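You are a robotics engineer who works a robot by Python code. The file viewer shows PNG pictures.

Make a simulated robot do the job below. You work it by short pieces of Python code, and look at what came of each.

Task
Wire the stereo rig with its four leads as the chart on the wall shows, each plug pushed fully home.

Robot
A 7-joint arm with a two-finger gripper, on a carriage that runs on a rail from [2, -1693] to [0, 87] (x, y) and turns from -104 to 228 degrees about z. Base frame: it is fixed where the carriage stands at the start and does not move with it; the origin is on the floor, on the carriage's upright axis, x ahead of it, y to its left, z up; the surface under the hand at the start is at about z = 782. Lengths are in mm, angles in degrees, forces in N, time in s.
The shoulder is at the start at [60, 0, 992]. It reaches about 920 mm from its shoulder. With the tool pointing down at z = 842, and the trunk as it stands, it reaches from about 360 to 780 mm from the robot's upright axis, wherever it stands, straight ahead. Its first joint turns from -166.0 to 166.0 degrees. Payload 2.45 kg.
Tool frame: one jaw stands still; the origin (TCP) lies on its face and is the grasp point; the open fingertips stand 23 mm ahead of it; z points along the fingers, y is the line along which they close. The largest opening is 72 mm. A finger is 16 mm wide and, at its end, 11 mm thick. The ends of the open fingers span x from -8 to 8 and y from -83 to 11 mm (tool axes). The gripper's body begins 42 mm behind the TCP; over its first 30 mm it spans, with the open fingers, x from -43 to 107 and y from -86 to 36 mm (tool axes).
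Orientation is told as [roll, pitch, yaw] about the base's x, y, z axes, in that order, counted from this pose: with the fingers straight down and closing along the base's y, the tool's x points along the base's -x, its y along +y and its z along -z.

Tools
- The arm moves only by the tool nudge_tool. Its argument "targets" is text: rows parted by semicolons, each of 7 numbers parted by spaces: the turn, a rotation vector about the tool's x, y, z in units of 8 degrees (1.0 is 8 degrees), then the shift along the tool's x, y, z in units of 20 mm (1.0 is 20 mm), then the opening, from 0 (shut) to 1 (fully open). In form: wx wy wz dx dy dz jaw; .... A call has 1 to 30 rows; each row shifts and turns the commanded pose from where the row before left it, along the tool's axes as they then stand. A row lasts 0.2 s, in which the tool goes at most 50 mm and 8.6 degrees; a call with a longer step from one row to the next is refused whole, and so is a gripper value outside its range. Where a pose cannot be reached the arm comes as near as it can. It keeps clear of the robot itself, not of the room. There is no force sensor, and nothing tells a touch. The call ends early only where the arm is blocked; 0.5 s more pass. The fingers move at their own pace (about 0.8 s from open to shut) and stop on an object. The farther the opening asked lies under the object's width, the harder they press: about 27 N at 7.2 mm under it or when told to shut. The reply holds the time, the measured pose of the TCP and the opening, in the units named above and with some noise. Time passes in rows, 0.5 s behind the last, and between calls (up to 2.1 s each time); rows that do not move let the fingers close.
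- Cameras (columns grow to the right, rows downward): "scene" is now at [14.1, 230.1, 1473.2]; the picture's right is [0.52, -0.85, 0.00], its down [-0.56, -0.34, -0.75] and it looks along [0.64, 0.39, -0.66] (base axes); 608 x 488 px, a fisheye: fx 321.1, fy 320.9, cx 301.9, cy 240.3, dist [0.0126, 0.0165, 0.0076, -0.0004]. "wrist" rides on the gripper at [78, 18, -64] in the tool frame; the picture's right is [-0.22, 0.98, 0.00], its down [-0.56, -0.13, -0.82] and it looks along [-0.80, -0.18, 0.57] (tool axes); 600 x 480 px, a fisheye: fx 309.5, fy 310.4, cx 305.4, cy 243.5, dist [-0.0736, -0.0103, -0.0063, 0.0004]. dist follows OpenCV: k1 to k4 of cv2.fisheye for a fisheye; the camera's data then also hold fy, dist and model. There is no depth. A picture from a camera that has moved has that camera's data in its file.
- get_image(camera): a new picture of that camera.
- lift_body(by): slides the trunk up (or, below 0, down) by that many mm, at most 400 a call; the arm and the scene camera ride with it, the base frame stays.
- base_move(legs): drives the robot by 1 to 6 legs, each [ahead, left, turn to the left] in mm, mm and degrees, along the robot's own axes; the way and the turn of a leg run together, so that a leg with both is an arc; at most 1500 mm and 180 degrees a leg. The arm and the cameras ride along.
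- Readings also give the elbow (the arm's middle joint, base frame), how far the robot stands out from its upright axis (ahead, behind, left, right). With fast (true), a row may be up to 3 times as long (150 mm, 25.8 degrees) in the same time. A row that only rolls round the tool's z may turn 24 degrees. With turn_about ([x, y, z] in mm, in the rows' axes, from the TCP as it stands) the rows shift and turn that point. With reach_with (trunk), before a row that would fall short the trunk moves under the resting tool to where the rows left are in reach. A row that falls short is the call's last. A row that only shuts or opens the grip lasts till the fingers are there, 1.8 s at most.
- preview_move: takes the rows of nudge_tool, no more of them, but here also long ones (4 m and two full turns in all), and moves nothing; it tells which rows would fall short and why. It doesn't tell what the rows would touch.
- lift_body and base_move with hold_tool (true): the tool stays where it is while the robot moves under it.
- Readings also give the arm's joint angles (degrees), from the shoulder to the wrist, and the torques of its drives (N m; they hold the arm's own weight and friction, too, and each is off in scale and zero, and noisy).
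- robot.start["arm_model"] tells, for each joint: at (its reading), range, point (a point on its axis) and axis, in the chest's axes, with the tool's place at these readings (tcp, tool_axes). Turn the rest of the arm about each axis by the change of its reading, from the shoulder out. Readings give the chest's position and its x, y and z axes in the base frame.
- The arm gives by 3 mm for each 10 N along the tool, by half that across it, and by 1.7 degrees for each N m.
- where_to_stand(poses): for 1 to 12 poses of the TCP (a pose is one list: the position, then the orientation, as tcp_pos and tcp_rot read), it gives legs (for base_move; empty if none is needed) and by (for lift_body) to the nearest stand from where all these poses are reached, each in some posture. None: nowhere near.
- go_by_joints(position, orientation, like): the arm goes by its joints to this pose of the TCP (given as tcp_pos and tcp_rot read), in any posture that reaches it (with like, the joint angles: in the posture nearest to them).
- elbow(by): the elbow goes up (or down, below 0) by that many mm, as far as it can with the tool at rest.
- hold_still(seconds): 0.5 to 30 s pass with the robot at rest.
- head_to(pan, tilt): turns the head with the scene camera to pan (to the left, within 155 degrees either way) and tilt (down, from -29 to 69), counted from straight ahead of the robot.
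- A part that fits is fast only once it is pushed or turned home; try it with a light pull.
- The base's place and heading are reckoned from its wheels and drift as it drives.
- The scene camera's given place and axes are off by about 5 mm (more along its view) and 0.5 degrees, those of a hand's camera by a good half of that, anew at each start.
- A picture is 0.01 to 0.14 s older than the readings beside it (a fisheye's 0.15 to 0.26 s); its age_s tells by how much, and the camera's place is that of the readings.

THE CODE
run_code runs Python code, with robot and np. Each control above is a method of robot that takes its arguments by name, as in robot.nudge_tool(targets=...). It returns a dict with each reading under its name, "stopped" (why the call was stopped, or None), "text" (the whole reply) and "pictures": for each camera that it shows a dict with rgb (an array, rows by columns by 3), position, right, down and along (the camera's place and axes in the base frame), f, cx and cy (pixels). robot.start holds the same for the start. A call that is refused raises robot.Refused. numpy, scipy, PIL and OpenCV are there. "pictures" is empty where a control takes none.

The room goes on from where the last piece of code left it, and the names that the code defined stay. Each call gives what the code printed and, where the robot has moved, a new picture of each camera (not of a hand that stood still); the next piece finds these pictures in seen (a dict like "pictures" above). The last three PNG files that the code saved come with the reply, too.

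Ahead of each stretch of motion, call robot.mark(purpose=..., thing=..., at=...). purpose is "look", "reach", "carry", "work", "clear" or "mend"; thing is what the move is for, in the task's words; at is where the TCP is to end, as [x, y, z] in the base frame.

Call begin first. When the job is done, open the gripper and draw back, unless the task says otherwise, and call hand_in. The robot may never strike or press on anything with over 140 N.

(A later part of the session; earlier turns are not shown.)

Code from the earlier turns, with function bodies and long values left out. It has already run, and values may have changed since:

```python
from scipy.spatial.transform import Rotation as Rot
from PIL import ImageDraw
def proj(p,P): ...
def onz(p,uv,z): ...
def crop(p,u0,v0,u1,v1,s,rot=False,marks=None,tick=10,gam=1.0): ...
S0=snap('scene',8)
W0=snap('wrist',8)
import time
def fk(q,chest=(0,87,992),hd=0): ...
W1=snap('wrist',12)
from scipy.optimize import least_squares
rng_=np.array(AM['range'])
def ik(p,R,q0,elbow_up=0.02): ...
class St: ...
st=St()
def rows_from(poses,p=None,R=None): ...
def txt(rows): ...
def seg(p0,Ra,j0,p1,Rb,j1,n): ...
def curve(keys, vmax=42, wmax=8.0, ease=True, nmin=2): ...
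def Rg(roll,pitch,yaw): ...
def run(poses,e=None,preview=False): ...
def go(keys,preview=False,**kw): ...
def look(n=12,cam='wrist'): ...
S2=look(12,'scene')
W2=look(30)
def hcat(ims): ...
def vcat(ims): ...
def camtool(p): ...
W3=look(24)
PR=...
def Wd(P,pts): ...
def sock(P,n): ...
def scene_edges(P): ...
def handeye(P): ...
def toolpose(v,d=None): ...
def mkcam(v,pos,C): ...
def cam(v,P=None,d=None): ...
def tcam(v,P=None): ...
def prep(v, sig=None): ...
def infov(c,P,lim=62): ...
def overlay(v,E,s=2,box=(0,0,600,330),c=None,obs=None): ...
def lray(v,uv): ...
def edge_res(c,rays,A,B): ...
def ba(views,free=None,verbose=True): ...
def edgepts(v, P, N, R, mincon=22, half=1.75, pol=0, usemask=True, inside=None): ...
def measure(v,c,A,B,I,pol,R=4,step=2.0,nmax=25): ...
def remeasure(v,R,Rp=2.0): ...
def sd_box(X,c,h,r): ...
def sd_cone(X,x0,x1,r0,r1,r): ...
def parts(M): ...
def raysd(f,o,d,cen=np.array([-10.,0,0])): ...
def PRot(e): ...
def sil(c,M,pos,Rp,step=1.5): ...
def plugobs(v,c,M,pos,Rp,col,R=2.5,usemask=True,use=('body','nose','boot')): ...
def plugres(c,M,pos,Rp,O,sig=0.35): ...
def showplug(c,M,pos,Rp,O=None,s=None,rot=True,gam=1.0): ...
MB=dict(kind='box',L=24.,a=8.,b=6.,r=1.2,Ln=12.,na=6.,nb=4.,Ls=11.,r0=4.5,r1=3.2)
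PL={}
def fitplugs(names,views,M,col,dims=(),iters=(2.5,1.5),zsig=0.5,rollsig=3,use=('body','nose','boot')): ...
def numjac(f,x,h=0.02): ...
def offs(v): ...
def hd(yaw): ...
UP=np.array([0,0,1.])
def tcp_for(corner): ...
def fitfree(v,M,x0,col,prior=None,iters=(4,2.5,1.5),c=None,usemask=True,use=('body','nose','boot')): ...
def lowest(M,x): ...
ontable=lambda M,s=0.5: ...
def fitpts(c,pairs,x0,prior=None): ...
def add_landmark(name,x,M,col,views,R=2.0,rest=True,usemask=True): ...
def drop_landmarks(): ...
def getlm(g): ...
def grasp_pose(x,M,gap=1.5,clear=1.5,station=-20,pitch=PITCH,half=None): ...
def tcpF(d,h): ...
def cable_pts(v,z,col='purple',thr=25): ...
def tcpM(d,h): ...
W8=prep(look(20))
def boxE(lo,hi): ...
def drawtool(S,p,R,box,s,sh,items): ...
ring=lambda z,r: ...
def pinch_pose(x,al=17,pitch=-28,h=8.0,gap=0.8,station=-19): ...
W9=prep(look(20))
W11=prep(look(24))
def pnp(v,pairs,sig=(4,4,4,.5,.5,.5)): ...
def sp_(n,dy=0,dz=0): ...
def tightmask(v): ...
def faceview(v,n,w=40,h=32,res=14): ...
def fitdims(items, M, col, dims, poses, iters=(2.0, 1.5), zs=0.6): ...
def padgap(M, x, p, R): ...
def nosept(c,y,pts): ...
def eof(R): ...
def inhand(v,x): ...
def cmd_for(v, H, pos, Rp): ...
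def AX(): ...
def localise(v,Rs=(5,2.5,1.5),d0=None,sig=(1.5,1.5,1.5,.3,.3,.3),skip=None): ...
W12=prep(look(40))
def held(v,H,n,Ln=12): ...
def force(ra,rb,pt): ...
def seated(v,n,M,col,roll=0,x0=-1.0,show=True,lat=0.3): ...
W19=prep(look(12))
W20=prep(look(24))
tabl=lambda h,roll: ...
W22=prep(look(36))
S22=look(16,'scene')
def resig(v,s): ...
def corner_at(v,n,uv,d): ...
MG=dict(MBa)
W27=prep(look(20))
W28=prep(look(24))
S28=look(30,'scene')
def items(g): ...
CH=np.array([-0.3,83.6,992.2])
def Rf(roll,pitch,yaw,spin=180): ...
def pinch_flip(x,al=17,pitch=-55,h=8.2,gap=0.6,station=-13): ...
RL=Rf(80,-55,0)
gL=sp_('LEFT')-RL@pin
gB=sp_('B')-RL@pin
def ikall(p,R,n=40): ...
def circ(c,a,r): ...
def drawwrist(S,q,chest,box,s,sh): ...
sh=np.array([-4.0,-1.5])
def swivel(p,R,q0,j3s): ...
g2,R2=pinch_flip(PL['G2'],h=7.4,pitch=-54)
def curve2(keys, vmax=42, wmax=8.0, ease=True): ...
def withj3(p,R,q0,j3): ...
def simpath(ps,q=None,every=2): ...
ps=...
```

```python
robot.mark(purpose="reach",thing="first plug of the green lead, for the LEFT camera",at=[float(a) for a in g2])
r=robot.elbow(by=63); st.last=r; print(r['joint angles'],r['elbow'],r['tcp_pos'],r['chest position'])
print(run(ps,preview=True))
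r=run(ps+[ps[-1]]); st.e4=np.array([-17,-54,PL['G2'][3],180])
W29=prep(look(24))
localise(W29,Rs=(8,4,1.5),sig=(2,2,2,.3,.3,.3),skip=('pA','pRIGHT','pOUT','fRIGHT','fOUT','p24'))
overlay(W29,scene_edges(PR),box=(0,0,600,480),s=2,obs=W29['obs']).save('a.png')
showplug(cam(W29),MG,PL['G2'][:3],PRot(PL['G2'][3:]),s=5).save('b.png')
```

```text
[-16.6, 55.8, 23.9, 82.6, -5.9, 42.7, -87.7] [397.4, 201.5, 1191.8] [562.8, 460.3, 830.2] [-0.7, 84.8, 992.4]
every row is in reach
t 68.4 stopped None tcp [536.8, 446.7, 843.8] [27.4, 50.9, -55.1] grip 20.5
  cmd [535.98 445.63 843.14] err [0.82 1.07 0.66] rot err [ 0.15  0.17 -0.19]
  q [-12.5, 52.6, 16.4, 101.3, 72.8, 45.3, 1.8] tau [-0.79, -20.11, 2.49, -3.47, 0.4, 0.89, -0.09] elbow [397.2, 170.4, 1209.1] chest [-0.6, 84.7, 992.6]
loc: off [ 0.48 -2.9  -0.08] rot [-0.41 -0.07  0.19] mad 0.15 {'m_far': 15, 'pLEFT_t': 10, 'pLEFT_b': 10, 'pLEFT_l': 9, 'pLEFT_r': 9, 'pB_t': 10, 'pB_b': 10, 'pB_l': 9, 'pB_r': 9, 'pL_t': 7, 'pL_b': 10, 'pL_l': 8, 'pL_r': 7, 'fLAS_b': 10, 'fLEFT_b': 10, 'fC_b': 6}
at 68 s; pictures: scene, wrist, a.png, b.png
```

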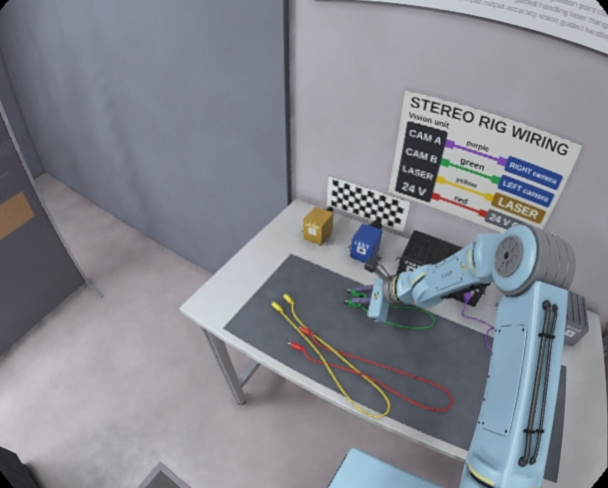

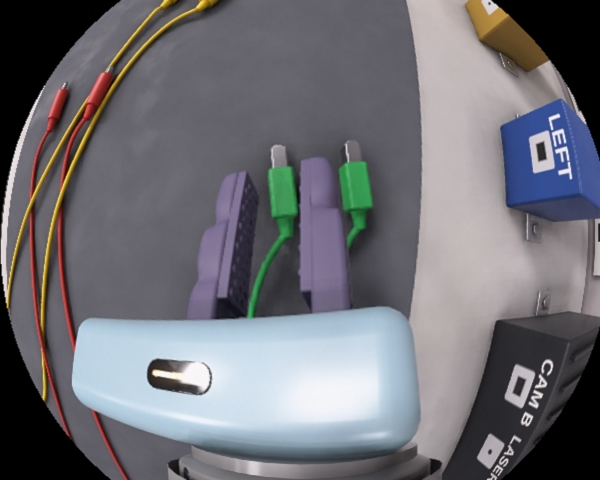

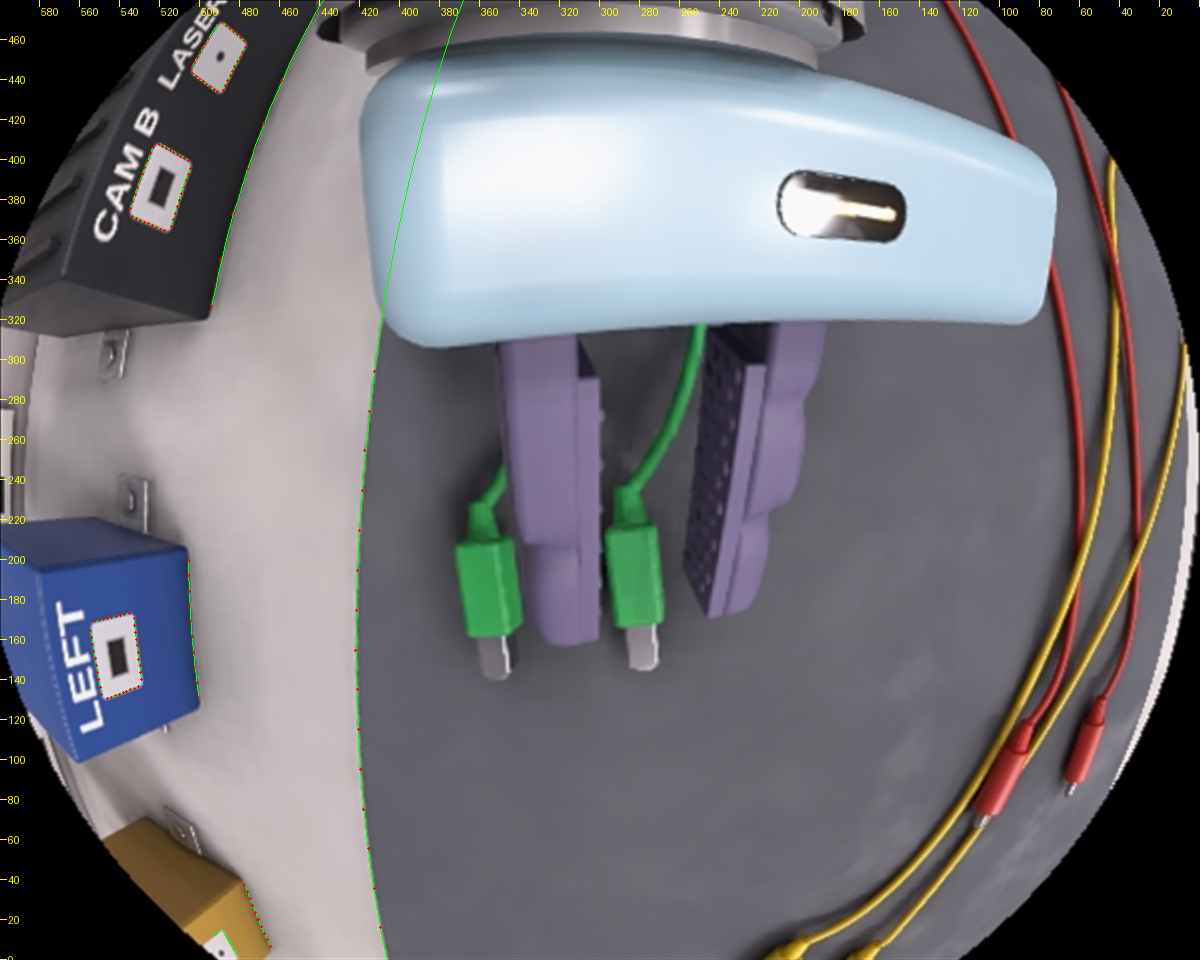

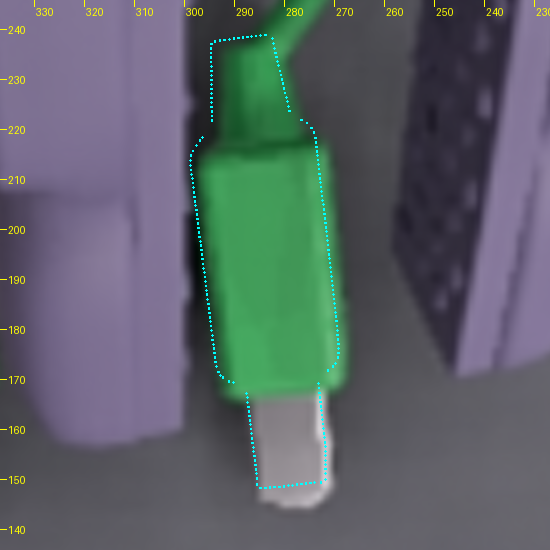

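```python
for v in (W27,W28,W29): resig(v,(1.5,1.5,1.5,.3,.3,.3))
for v in (W11,W12,W19,W22): resig(v,(1.5,1.5,1.5,.3,.3,.3))
for v in (W2,W3,W9): resig(v,(1.2,1.2,1.2,.25,.25,.25))
resig(W0,(2,3,1.2,.25,.25,.3))
VS=[W0,W1,W2,W3,W9,W11,W12,W19,W22,W27,W28,W29]
t=time.time(); ba(VS); print(time.time()-t)
im=fitplugs(['G2','G1'],[W29,W28],MG,'green',dims=('L','a','b','r','Ln','na','nb','Ls'),iters=(4,2,1.5),zsig=.8); im.save('a.png')
hcat([crop(W29,0,60,130,260,5),crop(W29,0,260,130,460,5)]).save('b.png')
```

```text
cost 445.0 n 1723 psi=0.09(0.10) zt=780.20(0.60) zm=780.67(0.59) mx0=286.82(0.83) mx1=614.86(0.63) my0=-182.26(1.16) my1=716.04(1.20) xf=694.68(0.69) zs=826.75(0.54) pw=14.13(0.04) ph=12.11(0.03) hx=2.08(0.39) hy=0.49(0.36) hz=-3.90(0.44) ha=-0.33(0.09) hb=0.08(0.09) hc=-0.23(0.11) yLAS=685.44(1.16) yLEFT=515.93(0.83) yB=356.51(0.61) yL=296.78(0.57) y24=236.80(0.55) yA=177.04(0.56) yRIGHT=17.72(0.74) yOUT=-161.26(1.10) dLAS=0.00(0.19) zLAS=-0.37(0.20) dLEFT=0.23(0.13) zLEFT=-0.21(0.10) dRIGHT=0.01(0.14) zRIGHT=0.06(0.07) dOUT=-0.25(0.18) zOUT=0.12(0.12)
  d [ 2.8  -0.98  0.96  0.05  0.19 -0.07] n 208 mad 0.14
  d [  2.98 -13.58   0.88   0.07   0.29   0.  ] n 232 mad 0.13
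  d [-0.08  1.58  0.52  0.18  0.25  0.49] n 231 mad 0.09
  d [ 0.06 -0.07 -0.05 -0.15  0.15  0.08] n 43 mad 0.05
  d [ 0.23 -0.11 -0.55 -0.29  0.13  0.05] n 45 mad 0.05
  d [-2.64 -0.34  0.37  0.34 -0.41 -0.49] n 103 mad 0.05
  d [-1.91  0.27  0.51  0.03 -0.26  0.08] n 58 mad 0.05
  d [-1.67  0.93 -1.1   0.1  -0.25 -0.04] n 78 mad 0.1
  d [ 0.36  1.06 -0.23 -0.14 -0.11  0.1 ] n 100 mad 0.09
  d [ 1.12 -2.08 -0.42 -0.23  0.26 -0.34] n 254 mad 0.09
  d [ 1.59 -1.34 -1.99  0.21  0.23  0.07] n 117 mad 0.07
  d [-0.44 -1.77  0.63 -0.41 -0.06  0.2 ] n 150 mad 0.12
10.764251947402954
G2 [526.75 475.79 788.48 102.63   0.01  88.93] sd [0.07 0.25 0.32 0.14 0.4  0.35]
G1 [565.87 484.51 788.59 102.34  -0.29  90.41] sd [0.1  0.28 0.32 0.18 0.41 0.61]
{'L': (26.37, np.float64(0.39)), 'a': (8.32, np.float64(0.2)), 'b': (6.46, np.float64(0.04)), 'r': (2.77, np.float64(0.34)), 'Ln': (9.02, np.float64(0.38)), 'na': (6.74, np.float64(0.26)), 'nb': (3.76, np.float64(0.08)), 'Ls': (10.01, np.float64(0.21))}
cost 54.6 599 view shifts [-0.02  0.05]
at 68 s; pictures: a.png, b.png
```

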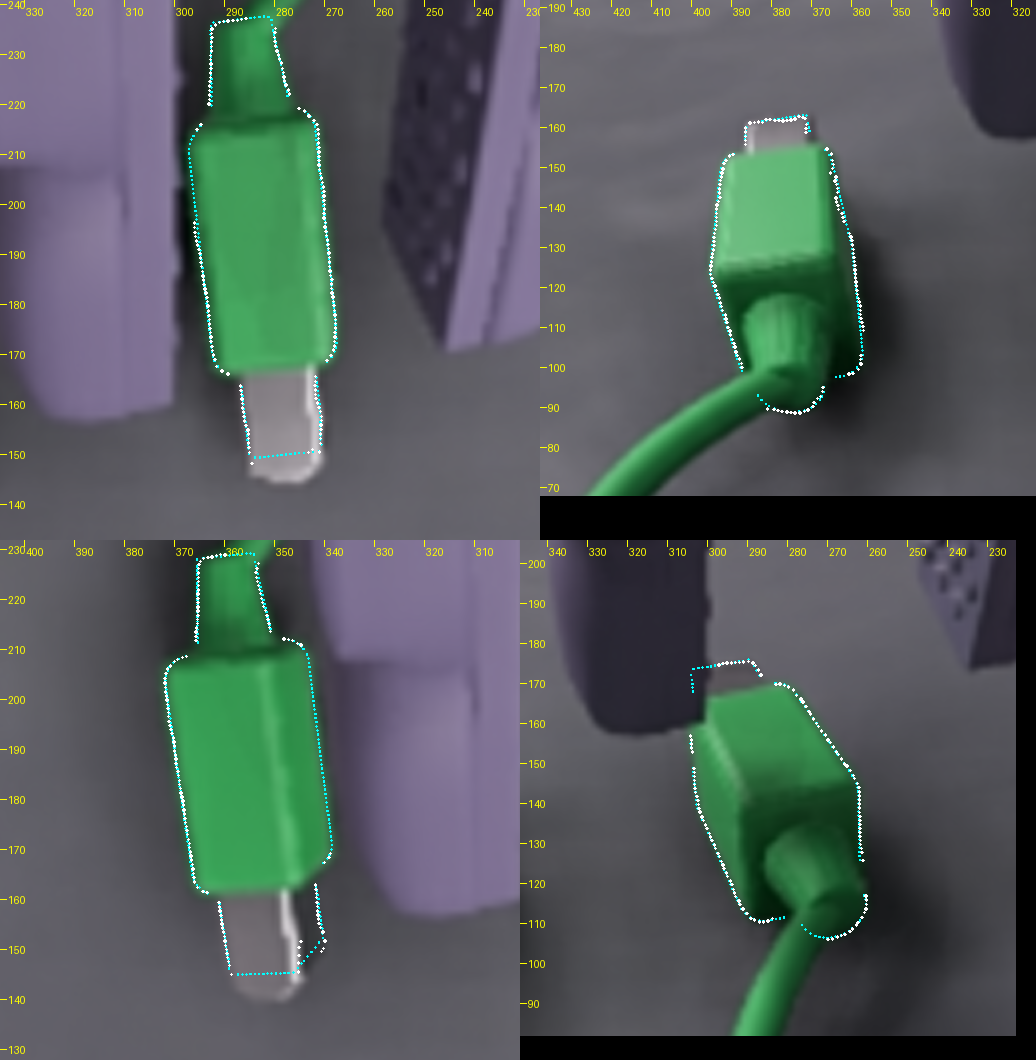

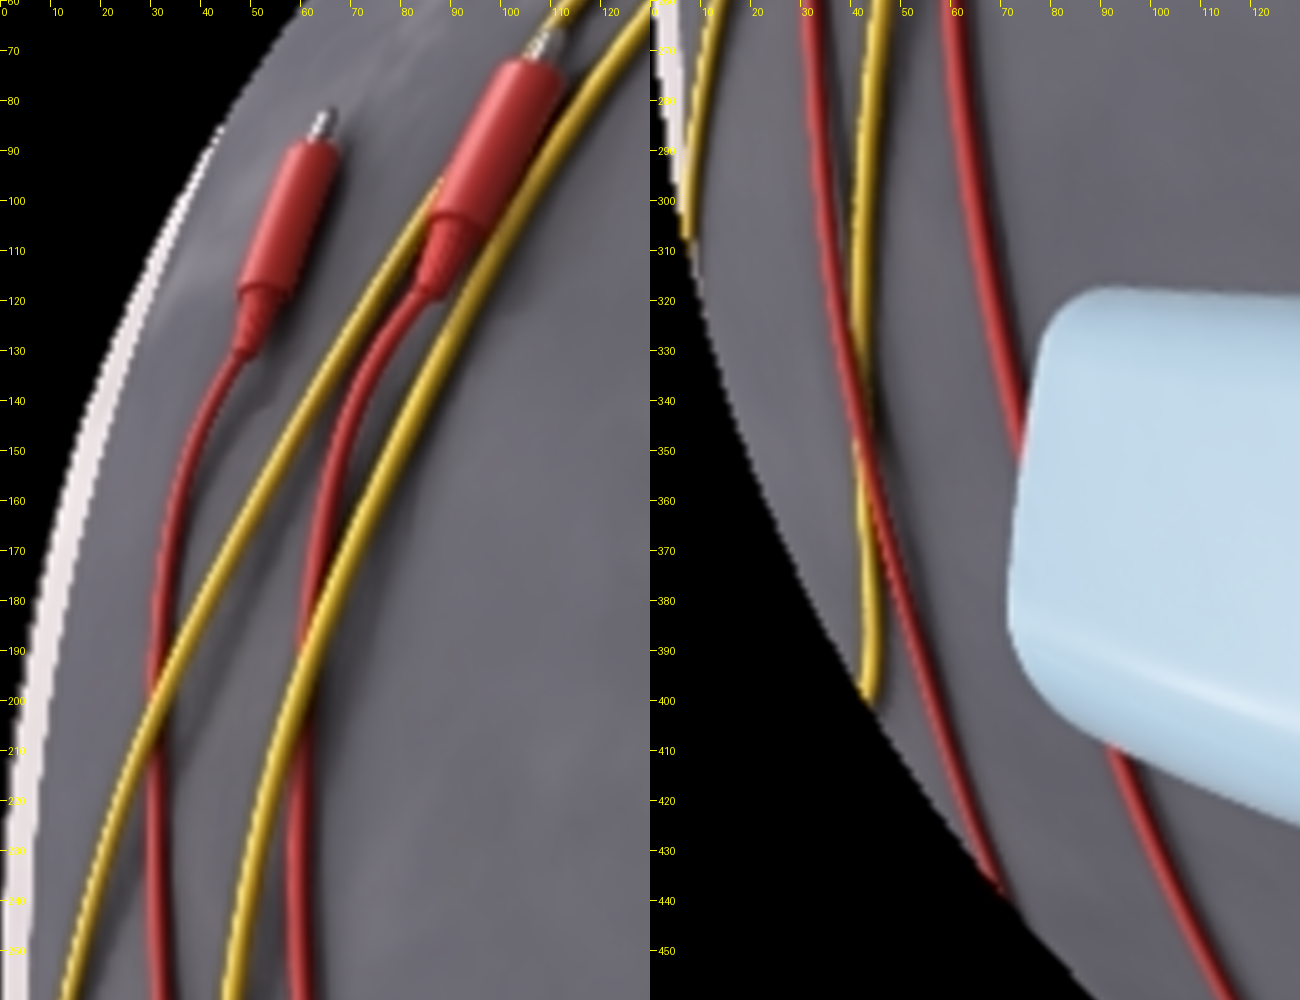

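```python
def fingobs(v,g):
    tc=tcam(v); out=[]
    for nm,A,B,I in (('tip',[-7,-g,23],[7,-g,23],[0,0,-1]),('far',[-8,-g,21],[-8,-g,-15],[0,-1,0]),('fix',[8,0,21],[8,0,-22],[0,1,0]),('ftip',[8,.5,23],[8,3,23],[0,0,-1]),('mtip',[8,-g-.5,23],[8,-g-3,23],[0,0,-1])):
        A=np.array(A,float);B=np.array(B,float); X=A+np.linspace(0,1,4 if 'tip' in nm[1:] else 16)[:,None]*(B-A); P=proj(tc,X); T=np.gradient(P,axis=0); T/=np.linalg.norm(T,axis=1)[:,None]; N=np.c_[-T[:,1],T[:,0]]
        N*=-np.sign(((proj(tc,X+I)-P)*N).sum(1))[:,None]
        uv,col,_=edgepts(v,P,N,2.5,mincon=35,usemask=False)
        if len(uv)>=3: out.append((nm,A,B,lray(v,uv)))
    return out
FV=[(W0,71.9),(W1,71.9),(W2,54.2),(W3,25.9),(W8,26.0),(W9,17.55),(W20,19.1),(W27,23.9),(W28,25.6),(W29,20.4)]
FO=[fingobs(v,g) for v,g in FV]
def ff(x):
    P=dict(PR); P.update(hx=x[0],hy=x[1],hz=x[2],ha=x[3],hb=x[4],hc=x[5]); tc=tcam(W0,P); res=[(x[3:6]-[PR['ha'],PR['hb'],PR['hc']])/.15,x[6:7]/.15,x[7:]/.2]
    for i,ob in enumerate(FO):
        for nm,A,B,ry in ob:
            d=np.array([0,-x[7+i],0]) if A[1]<-1 else np.zeros(3)
            out={'tip':[0,.5,1],'far':[-.3,1,0],'fix':[0,-1,0],'ftip':[0,0,1],'mtip':[0,0,1]}[nm]; d=d+x[6]*np.array(out)
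            e=edge_res(tc,ry,A+d,B+d)/(0.25*np.sqrt(max(1,len(ry)/2))); res.append(e/(1+(e/1.)**2)**.3)
    return np.concatenate(res)
s=least_squares(ff,np.r_[[PR[k] for k in ('hx','hy','hz','ha','hb','hc')],0,np.zeros(len(FV))])
print(s.x,np.sqrt(np.diag(np.linalg.inv(s.jac.T@s.jac)))[:7],2*s.cost,len(s.fun)); print([[(o[0],len(o[3])) for o in ob] for ob in FO][:4])
print([PR[k] for k in ('hx','hy','hz','ha','hb','hc')]); HF=s.x.copy()
```

```text
[ 2.25  0.24 -4.53 -0.28  0.08 -0.24 -0.71 -0.24 -0.28  0.25  0.04 -0.08  1.02  0.07  0.25 -0.09 -0.  ] [0.29 0.17 0.38 0.08 0.13 0.08 0.05] 309.8097316478747 488
[[('tip', 16), ('far', 12), ('fix', 12), ('ftip', 3), ('mtip', 4)], [('tip', 15), ('far', 11), ('fix', 10), ('ftip', 3), ('mtip', 4)], [('tip', 16), ('far', 16), ('fix', 9), ('ftip', 4)], [('tip', 16), ('far', 16), ('fix', 13), ('ftip', 3), ('mtip', 4)]]
[np.float64(2.075957783280342), np.float64(0.49439953953027355), np.float64(-3.8985680585647997), np.float64(-0.33328099022031427), np.float64(0.08447650445342193), np.float64(-0.2320397442821842)]
at 68 s; pictures: none, as the robot has not moved
```

```python
MG.update(Ln=10.6,na=6.0,nb=3.8)
def cmd_tool(v,pt,Rt):
    p,R=toolpose(v); Rc=v['cmd_R']; return v['cmd_p']+Rc@R.T@(pt-p), Rc@R.T@Rt
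g2,R2=pinch_flip(PL['G2'],h=7.5,pitch=-54,station=-14,gap=0.8)
pc,Rc=cmd_tool(W29,g2,R2); print(g2,pc,offs(W29))
ps=seg(st.p,st.R,.28,pc+13*UP,Rc,.28,2)+[(pc+7*UP,Rc,.28),(pc+5*UP,Rc,.28),(pc+5*UP,Rc,.28)]
r=run(ps)
W30=prep(look(24)); localise(W30,d0=W29,Rs=(4,1.5),skip=W29['skip'])
x,O=fitfree(W30,MG,PL['G2'],'green',lambda y:(y-PL['G2'])/np.array([1.5,1.5,.8,2,1,1.5]),iters=(3,1.5),use=('body','boot'))
x1,O1=fitfree(W30,MG,PL['G1'],'green',lambda y:(y-PL['G1'])/np.array([1.5,1.5,3,2,1,1.5]),iters=(3,1.5),use=('body','boot'))
print('tool - target',toolpose(W30)[0]-g2)
showplug(cam(W30),MG,x[:3],PRot(x[3:]),O,s=5).save('b.png')
```

```text
[534.55 448.94 812.25] [534.54 450.15 811.49] [ 0.03 -1.02  0.79]
t 69.5 stopped None tcp [533.7, 450.5, 817.1] [27.6, 50.9, -55.3] grip 20.5
  cmd [534.54 450.15 816.49] err [-0.84  0.35  0.61] rot err [-0.13  0.08  0.15]
  q [-12.6, 55.8, 17.1, 101.0, 76.6, 43.7, -2.6] tau [-0.91, -20.83, 2.49, -3.09, 0.48, 0.8, -0.05] elbow [404.0, 174.5, 1188.9] chest [-0.7, 84.7, 992.6]
loc: off [-0.73 -0.91  0.24] rot [-0.37  0.15 -0.15] mad 0.13 {'m_far': 18, 'pLEFT_t': 5, 'pLEFT_b': 10, 'pLEFT_l': 9, 'pLEFT_r': 10, 'pB_b': 10, 'pB_l': 9, 'pB_r': 6, 'fLAS_b': 4, 'fLEFT_b': 10, 'fC_b': 8}
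fit [527.08 476.16 788.39 102.28   0.03  89.8 ] sd [0.09 0.15 0.7  0.27 0.9  0.71] cost 5.3 90
fit [566.4  484.91 787.42 102.54  -0.48  91.04] sd [0.26 0.13 0.68 0.35 0.77 0.78] cost 9.2 172
tool - target [-0.74  0.3   4.48]
at 70 s; pictures: scene, wrist, b.png
```

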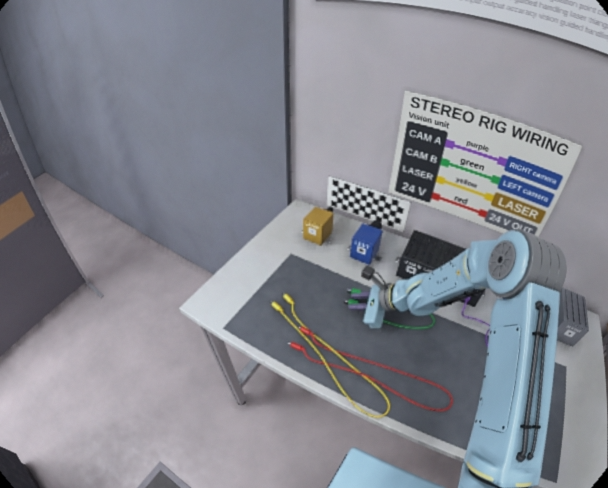

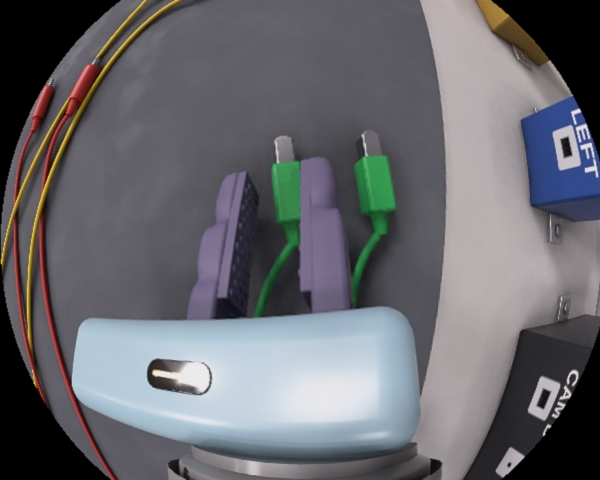

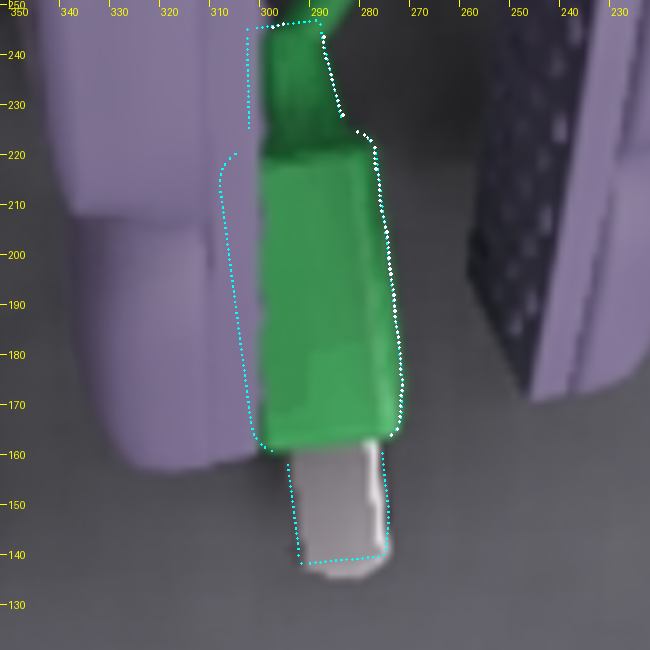

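```python
PL['G1']=np.r_[x1[:2],788.3,x1[3:]]; x[2]=788.2; PL['G2']=x.copy()
g2,R2=pinch_flip(x,h=7.5,pitch=-54,station=-14.5,gap=0.6); pc,Rc=cmd_tool(W30,g2,R2); yt=Rc[:,1]; print(pc-st.p)
r=run([((pc+st.p)/2+0.4*yt,Rc,.28),(pc,Rc,.28),(pc,Rc,.28),(pc-0.3*yt,Rc,.2),(pc-0.5*yt,Rc,.1),(pc-0.5*yt,Rc,0),(pc-0.5*yt,Rc,0)])
W31=prep(look(24)); localise(W31,d0=W30,Rs=(4,1.5),skip=W29['skip'])
x31,O=fitfree(W31,MG,PL['G2'],'green',lambda y:(y-PL['G2'])/np.array([1.5,1.5,.8,3,2,5]),iters=(3,1.5),use=('body','boot'))
p_,R_=toolpose(W31); print('pad gap',padgap(MG,x31,p_,R_)); H31=inhand(W31,x31); print(H31[0])
showplug(cam(W31),MG,x31[:3],PRot(x31[3:]),O,s=6).save('b.png')
```

```text
[ 0.83 -0.47 -4.82]
t 71.6 stopped None tcp [533.5, 451.0, 812.5] [27.6, 50.8, -55.8] grip 13.0
  cmd [534.9  449.57 811.52] err [-1.4   1.43  0.98] rot err [-0.23  0.16 -0.24]
  q [-13.1, 56.4, 16.3, 101.0, 77.9, 44.2, -3.8] tau [-0.67, -19.31, 1.9, -2.8, 0.36, 0.38, -0.03] elbow [406.0, 176.5, 1186.0] chest [-0.0, 83.5, 993.5]
loc: off [-0.78 -1.08  0.69] rot [-0.28  0.44 -0.4 ] mad 0.15 {'m_far': 19, 'pLEFT_b': 10, 'pLEFT_l': 7, 'pLEFT_r': 10, 'pB_b': 10, 'pB_l': 7, 'pB_r': 4, 'fLAS_b': 2, 'fLEFT_b': 10, 'fC_b': 8}
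fit [527.18 476.38 788.32 102.09   0.39  89.8 ] sd [0.29 0.17 0.68 0.57 1.51 2.82] cost 1.7 41
pad gap 0.02508690904441646
[-1.49 -7.84 36.51]
at 72 s; pictures: scene, wrist, b.png
```

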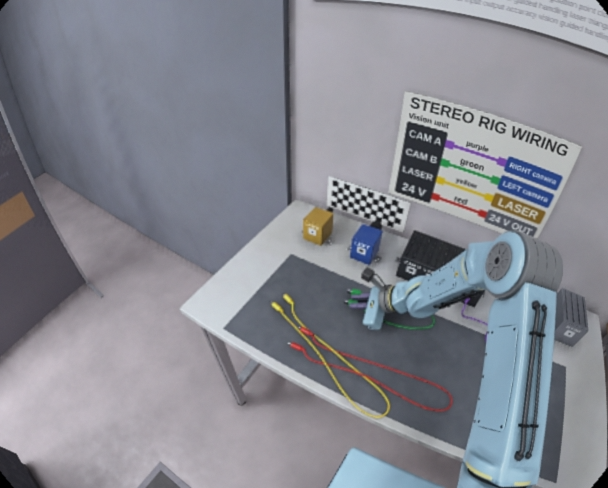

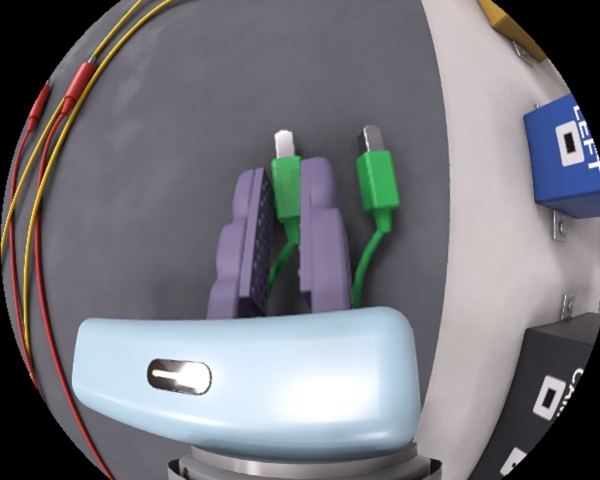

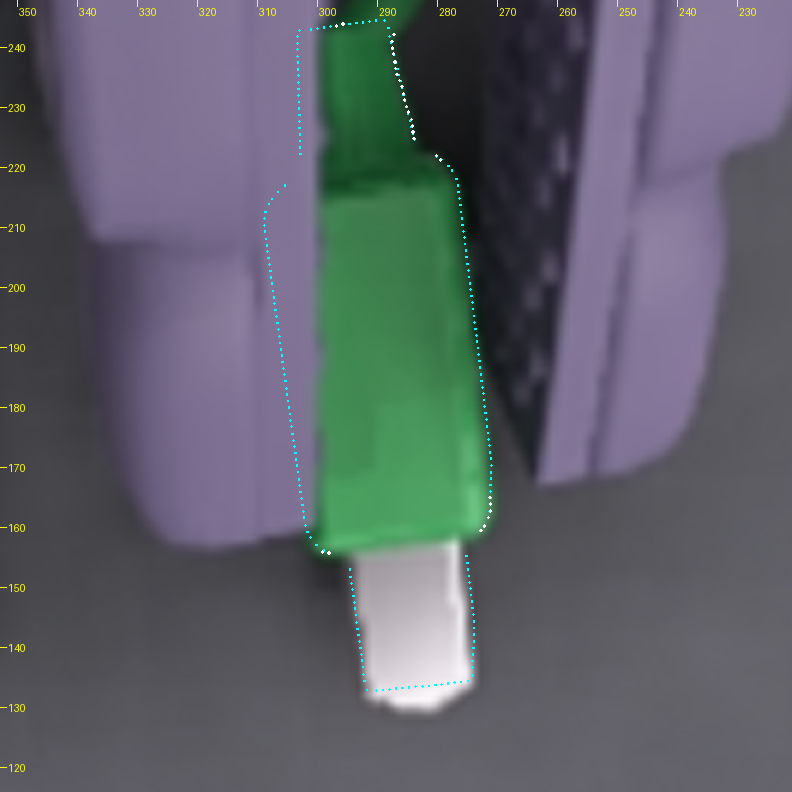

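```python
import inspect
print(MB,MG,H31,PL)
from PIL import Image
S=look(6,'scene'); Image.fromarray(S['rgb'].astype(np.uint8)).resize((1216,976),Image.LANCZOS).save('s.png')
Image.fromarray(W31['rgb'].astype(np.uint8)).resize((1200,960),Image.LANCZOS).save('w.png')
```

```text
{'kind': 'box', 'L': 24.0, 'a': 8.0, 'b': 6.0, 'r': 1.2, 'Ln': 12.0, 'na': 6.0, 'nb': 3.8, 'Ls': 10.0, 'r0': 4.1, 'r1': 3.0} {'kind': 'box', 'L': 26.367125829972434, 'a': 8.32401132892234, 'b': 6.456180085266578, 'r': 2.770285788448633, 'Ln': 10.6, 'na': 6.0, 'nb': 3.8, 'Ls': 10.009405840602948, 'r0': 4.288065496748392, 'r1': 3.118960320619034} (array([-1.49, -7.84, 36.51]), array([[ 0.58,  0.78, -0.23],
       [-0.  ,  0.28,  0.96],
       [ 0.81, -0.56,  0.17]])) {'P2': array([ 439.5 ,  -72.14,  789.42, -154.  ,   -0.43,   91.4 ]), 'P1': array([ 426.89,  -43.9 ,  790.21, -141.22,    0.55,   91.06]), 'G1': array([566.4 , 484.91, 788.3 , 102.54,  -0.48,  91.04]), 'G2': array([527.08, 476.16, 788.2 , 102.28,   0.03,  89.8 ])}
at 72 s; pictures: s.png, w.png
```

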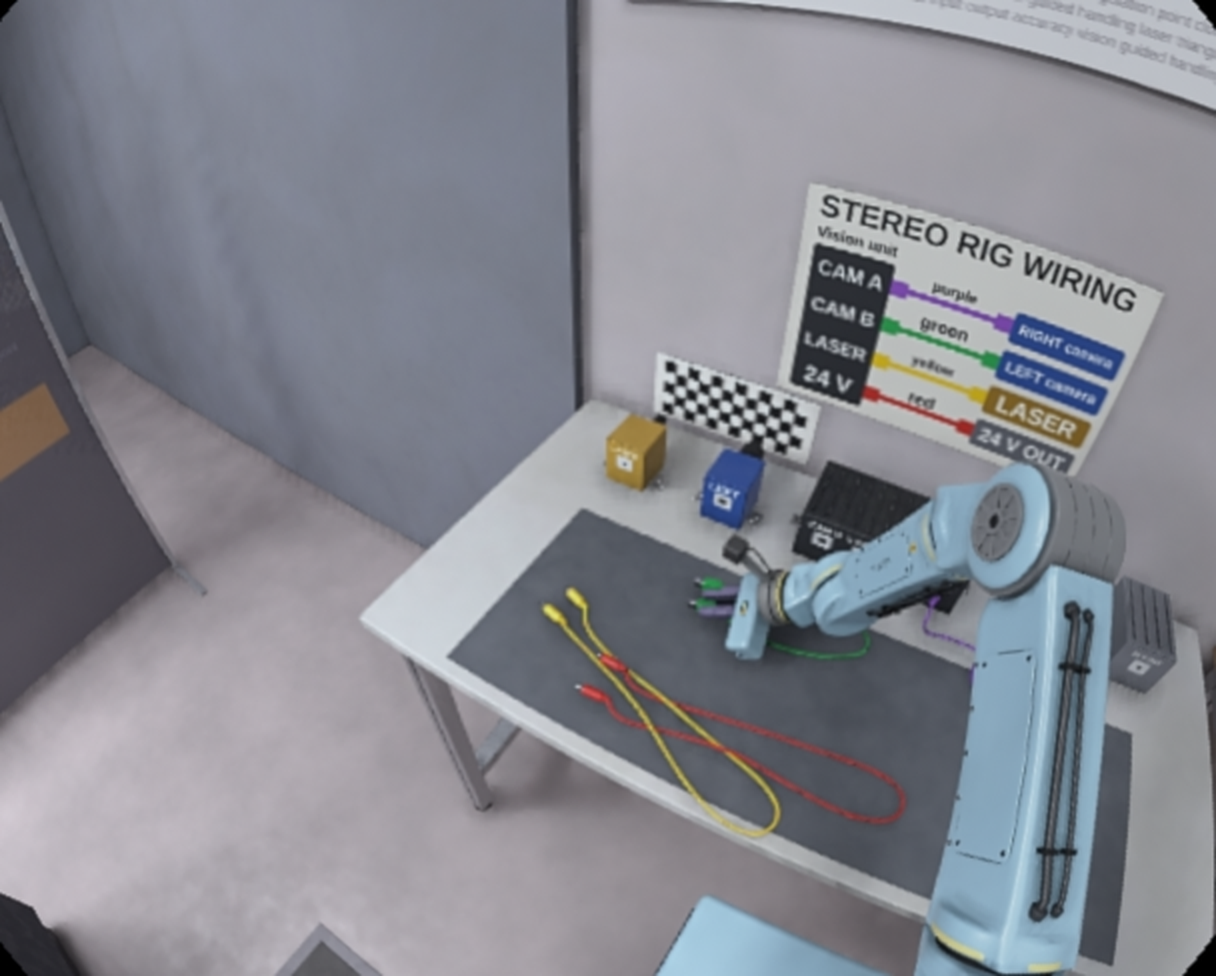

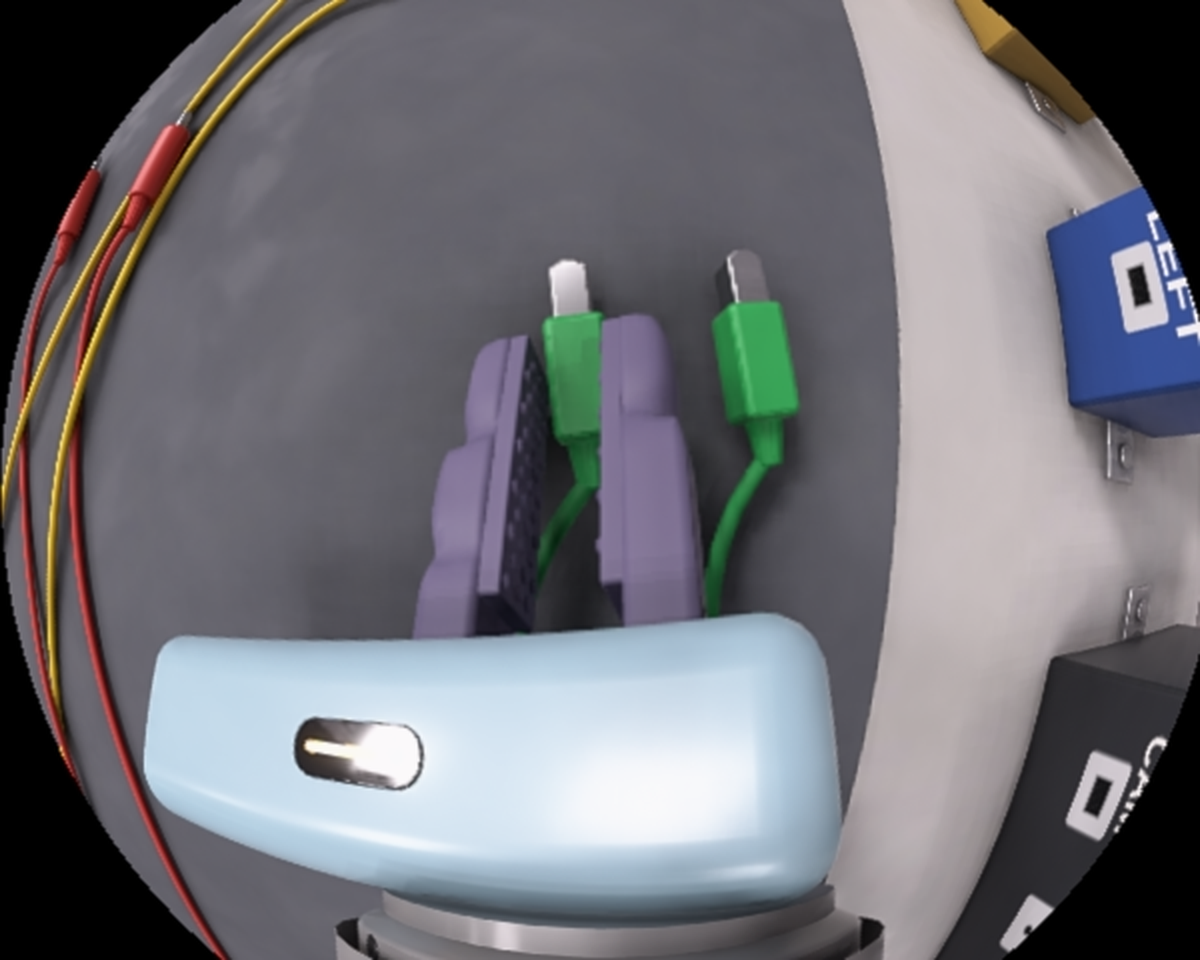

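```python
gL=sp_('LEFT')-Rf(80,-54,0)@H31[0]; print(gL, sp_('LEFT'), PR['psi'])
print('plug at socket eul',Rot.from_matrix(Rf(80,-54,0)@H31[1]).as_euler('ZYX',degrees=True))
e0=list(st.e4); print(np.degrees(np.linalg.norm(Rot.from_matrix(Rf(*e0).T@st.R).as_rotvec())))
keys=[(st.p,e0,0),(st.p+25*UP,[-15,-54,100,180],0),(np.array([575,470,868.]),[30,-54,55,180],0),(gL+[-35,0,12],[78,-54,0,180],0)]
ps=curve2(keys); print(len(ps)); q=simpath(ps,every=2)
print(run(ps,preview=True))
```

```text
[665.85 492.25 822.76] [694.51 515.93 826.54] 0.08848678912181258
plug at socket eul [   0.53   -0.13 -173.46]
0.9011657101137913
19
0 [535. 450. 834.] [-14.  53.  16. 102.  77.  44.   2.] 0.0 elbow [ 395.  176. 1205.] a6z -0.03
2 [539. 452. 852.] [-16.  50.  14. 103.  83.  42.  16.] 0.0 elbow [ 380.  184. 1224.] a6z -0.03
4 [550. 457. 862.] [-17.  49.  13. 102.  85.  41.  32.] 0.0 elbow [ 375.  190. 1228.] a6z -0.0
6 [562. 464. 866.] [-18.  50.  12. 101.  88.  41.  45.] 0.0 elbow [ 376.  192. 1225.] a6z 0.01
8 [574. 470. 868.] [-17.  51.  13. 100.  97.  41.  53.] 0.0 elbow [ 380.  194. 1220.] a6z -0.02
10 [585. 474. 867.] [-18.  52.  13. 101. 110.  44.  54.] 0.0 elbow [ 382.  198. 1213.] a6z -0.11
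12 [597. 479. 863.] [-20.  54.  12. 102. 124.  49.  53.] 0.0 elbow [ 385.  209. 1203.] a6z -0.23
14 [609. 484. 855.] [-22.  56.  12. 102. 138.  57.  51.] 0.0 elbow [ 388.  225. 1188.] a6z -0.35
16 [621. 489. 845.] [-24.  60.  13. 101. 150.  67.  49.] 0.0 elbow [ 392.  243. 1165.] a6z -0.46
18 [631. 492. 835.] [-26.  63.  13.  98. 158.  74.  48.] 0.0 elbow [ 395.  259. 1143.] a6z -0.52
every row is in reach
at 72 s; pictures: scene, wrist
```

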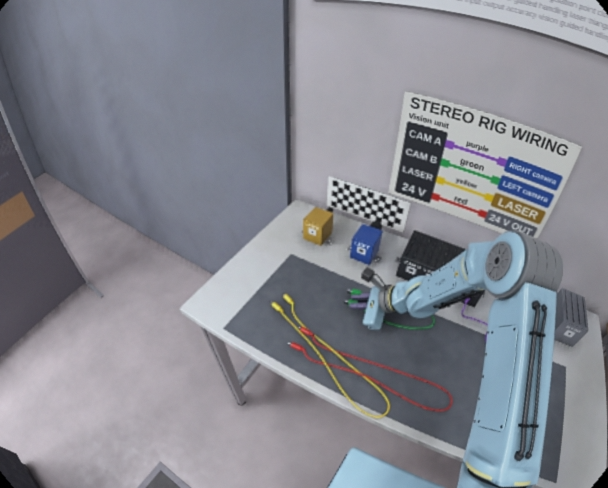

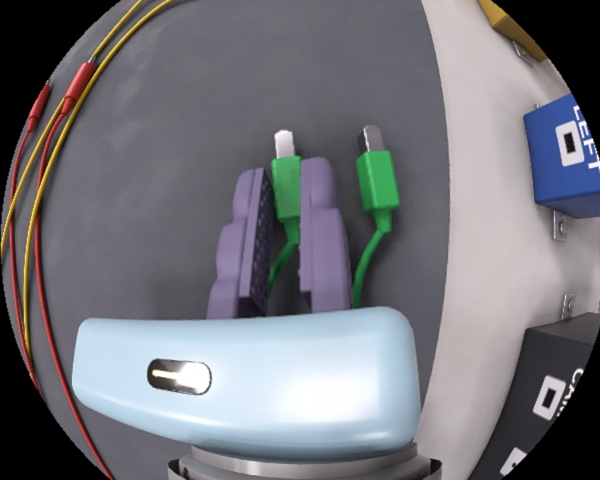

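```python
R=Rf(78,-54,0); p=gL+[-35,0,12]
print('axes',R.T); print('cam',p+R@[85,20,-70],'wrist',fk(q,CH)[2][5])
robot.mark(purpose='carry',thing='green plug to LEFT camera',at=[float(a) for a in gL])
r=run(ps+[ps[-1]]); st.e4=np.array([78,-54,0,180.])
W32=prep(look(12)); localise(W32,Rs=(8,5,2.5,1.5))
Image.fromarray(W32['rgb'].astype(np.uint8)).resize((1200,960),Image.LANCZOS).save('w.png')
```

```text
axes [[ 0.59 -0.79  0.17]
 [ 0.   -0.21 -0.98]
 [ 0.81  0.57 -0.12]]
cam [624.18 380.58 838.05] wrist [483.93 387.84 856.91]
t 76.1 stopped None tcp [630.3, 493.1, 834.4] [-82.9, 9.8, 126.5] grip 11.9
  cmd [630.85 492.25 834.76] err [-0.55  0.85 -0.36] rot err [-0.08 -0.09 -0.1 ]
  q [-26.0, 63.2, 14.0, 98.4, 157.6, 74.8, 47.0] tau [-0.28, -23.09, 1.71, -3.43, -0.31, 0.8, -0.09] elbow [396.0, 257.5, 1144.3] chest [0.2, 83.6, 993.5]
loc: off [-1.51 -2.42 -0.91] rot [-0.15  0.11  0.05] mad 0.08 {'m_far': 27, 'pLEFT_t': 10, 'pLEFT_b': 10, 'pLEFT_l': 10, 'pLEFT_r': 10, 'fLAS_b': 7, 'fLEFT_b': 10}
at 76 s; pictures: scene, wrist, w.png
```

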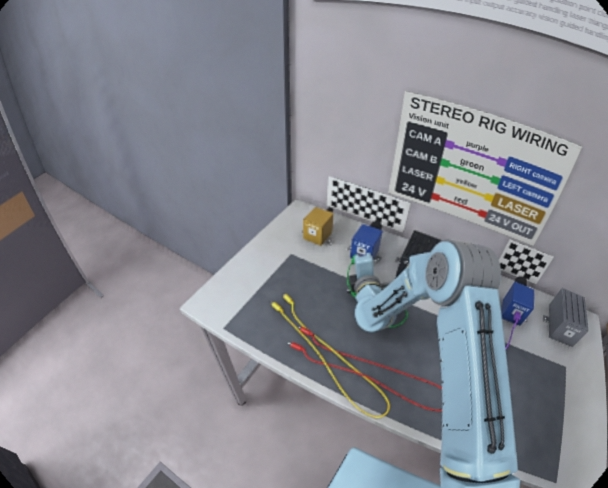

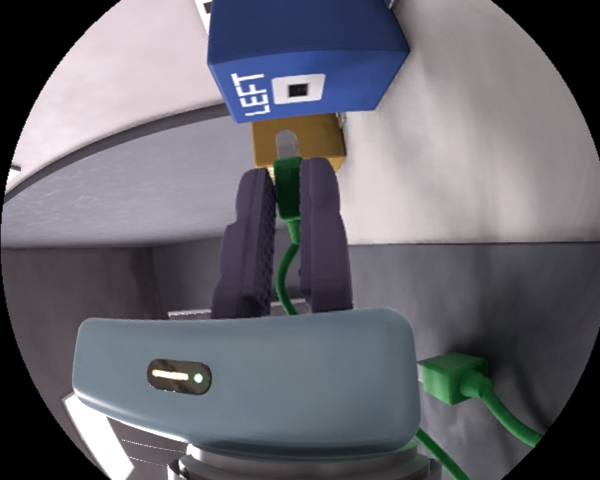

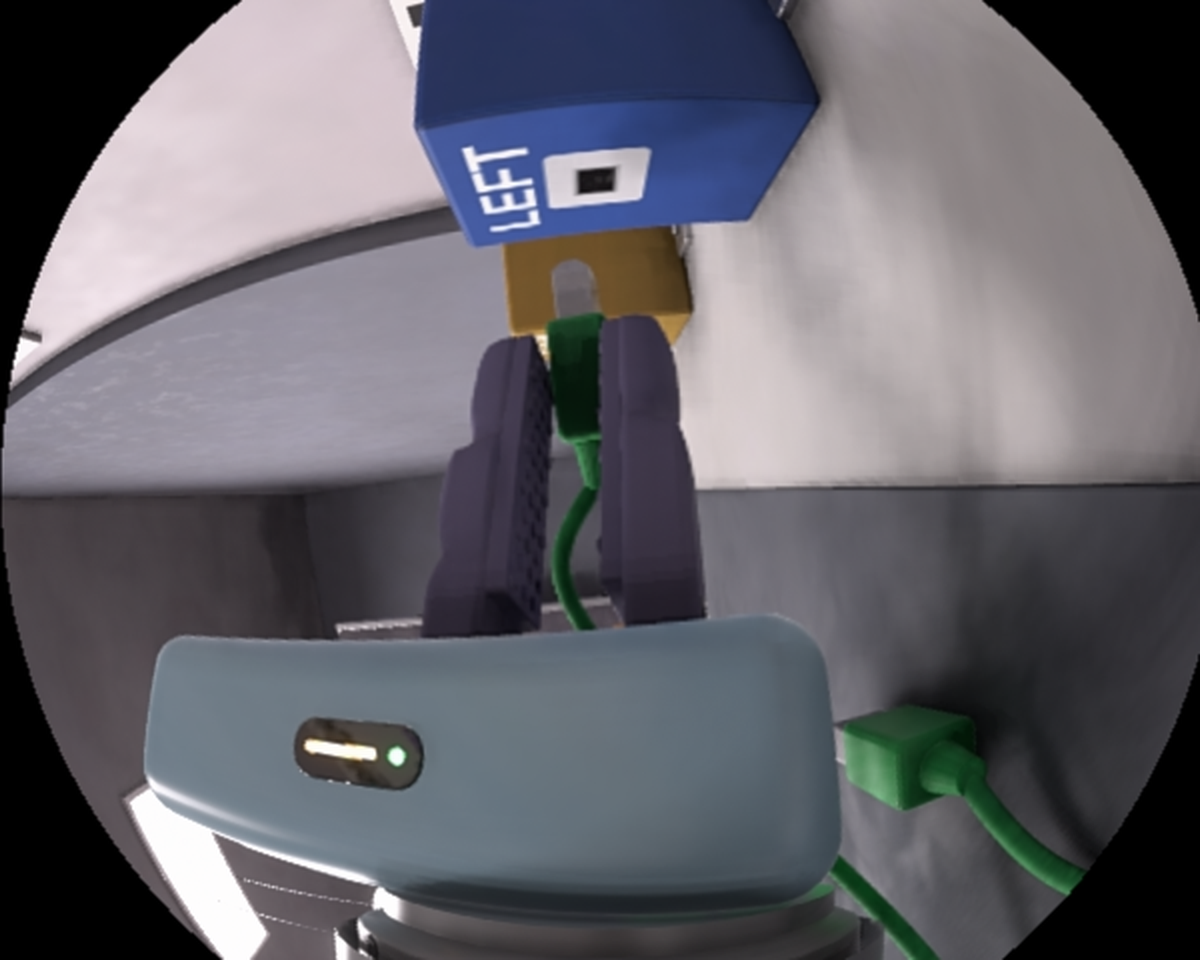

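```python
c=cam(W32)
print(onz(c,[[450,378],[425,375],[478,386],[540,445],[420,433],[470,478]],788.5))
xp=held(W32,H31,'LEFT')
x32,O=fitfree(W32,MG,xp,'green',lambda y: np.r_[(inhand(W32,y)[0]-H31[0])/np.array([1.0,1.5,1.0])],iters=(3,2,1.5))
H32=inhand(W32,x32); print(H32, 'lean',np.degrees(np.arcsin(H32[1][1,1])))
a=showplug(c,MG,x32[:3],PRot(x32[3:]),O,rot=False,gam=.6)
b=crop(W32,400,330,560,480,5,gam=.7)
hcat([a,b]).save('a.png')
S=look(6,'scene'); crop(S,310,220,450,350,7).save('s.png')
```

```text
[[565.93 474.03 788.5 ]
 [556.74 498.86 788.5 ]
 [571.36 453.69 788.5 ]
 [567.8  414.39 788.5 ]
 [519.21 501.34 788.5 ]
 [531.49 443.63 788.5 ]]
pred [ 657.99  513.67  836.68    0.59    0.   -175.61] tip-sock [-24.53  -2.14  10.14]
fit [ 658.84  512.86  835.76   -0.17   -0.77 -175.12] sd [0.24 0.76 0.08 3.74 0.19 1.22] cost 21.7 88
(array([-0.51, -6.77, 36.85]), array([[ 0.59,  0.77, -0.23],
       [-0.01,  0.29,  0.96],
       [ 0.8 , -0.56,  0.18]])) lean 17.02528284403268
at 76 s; pictures: a.png, s.png
```

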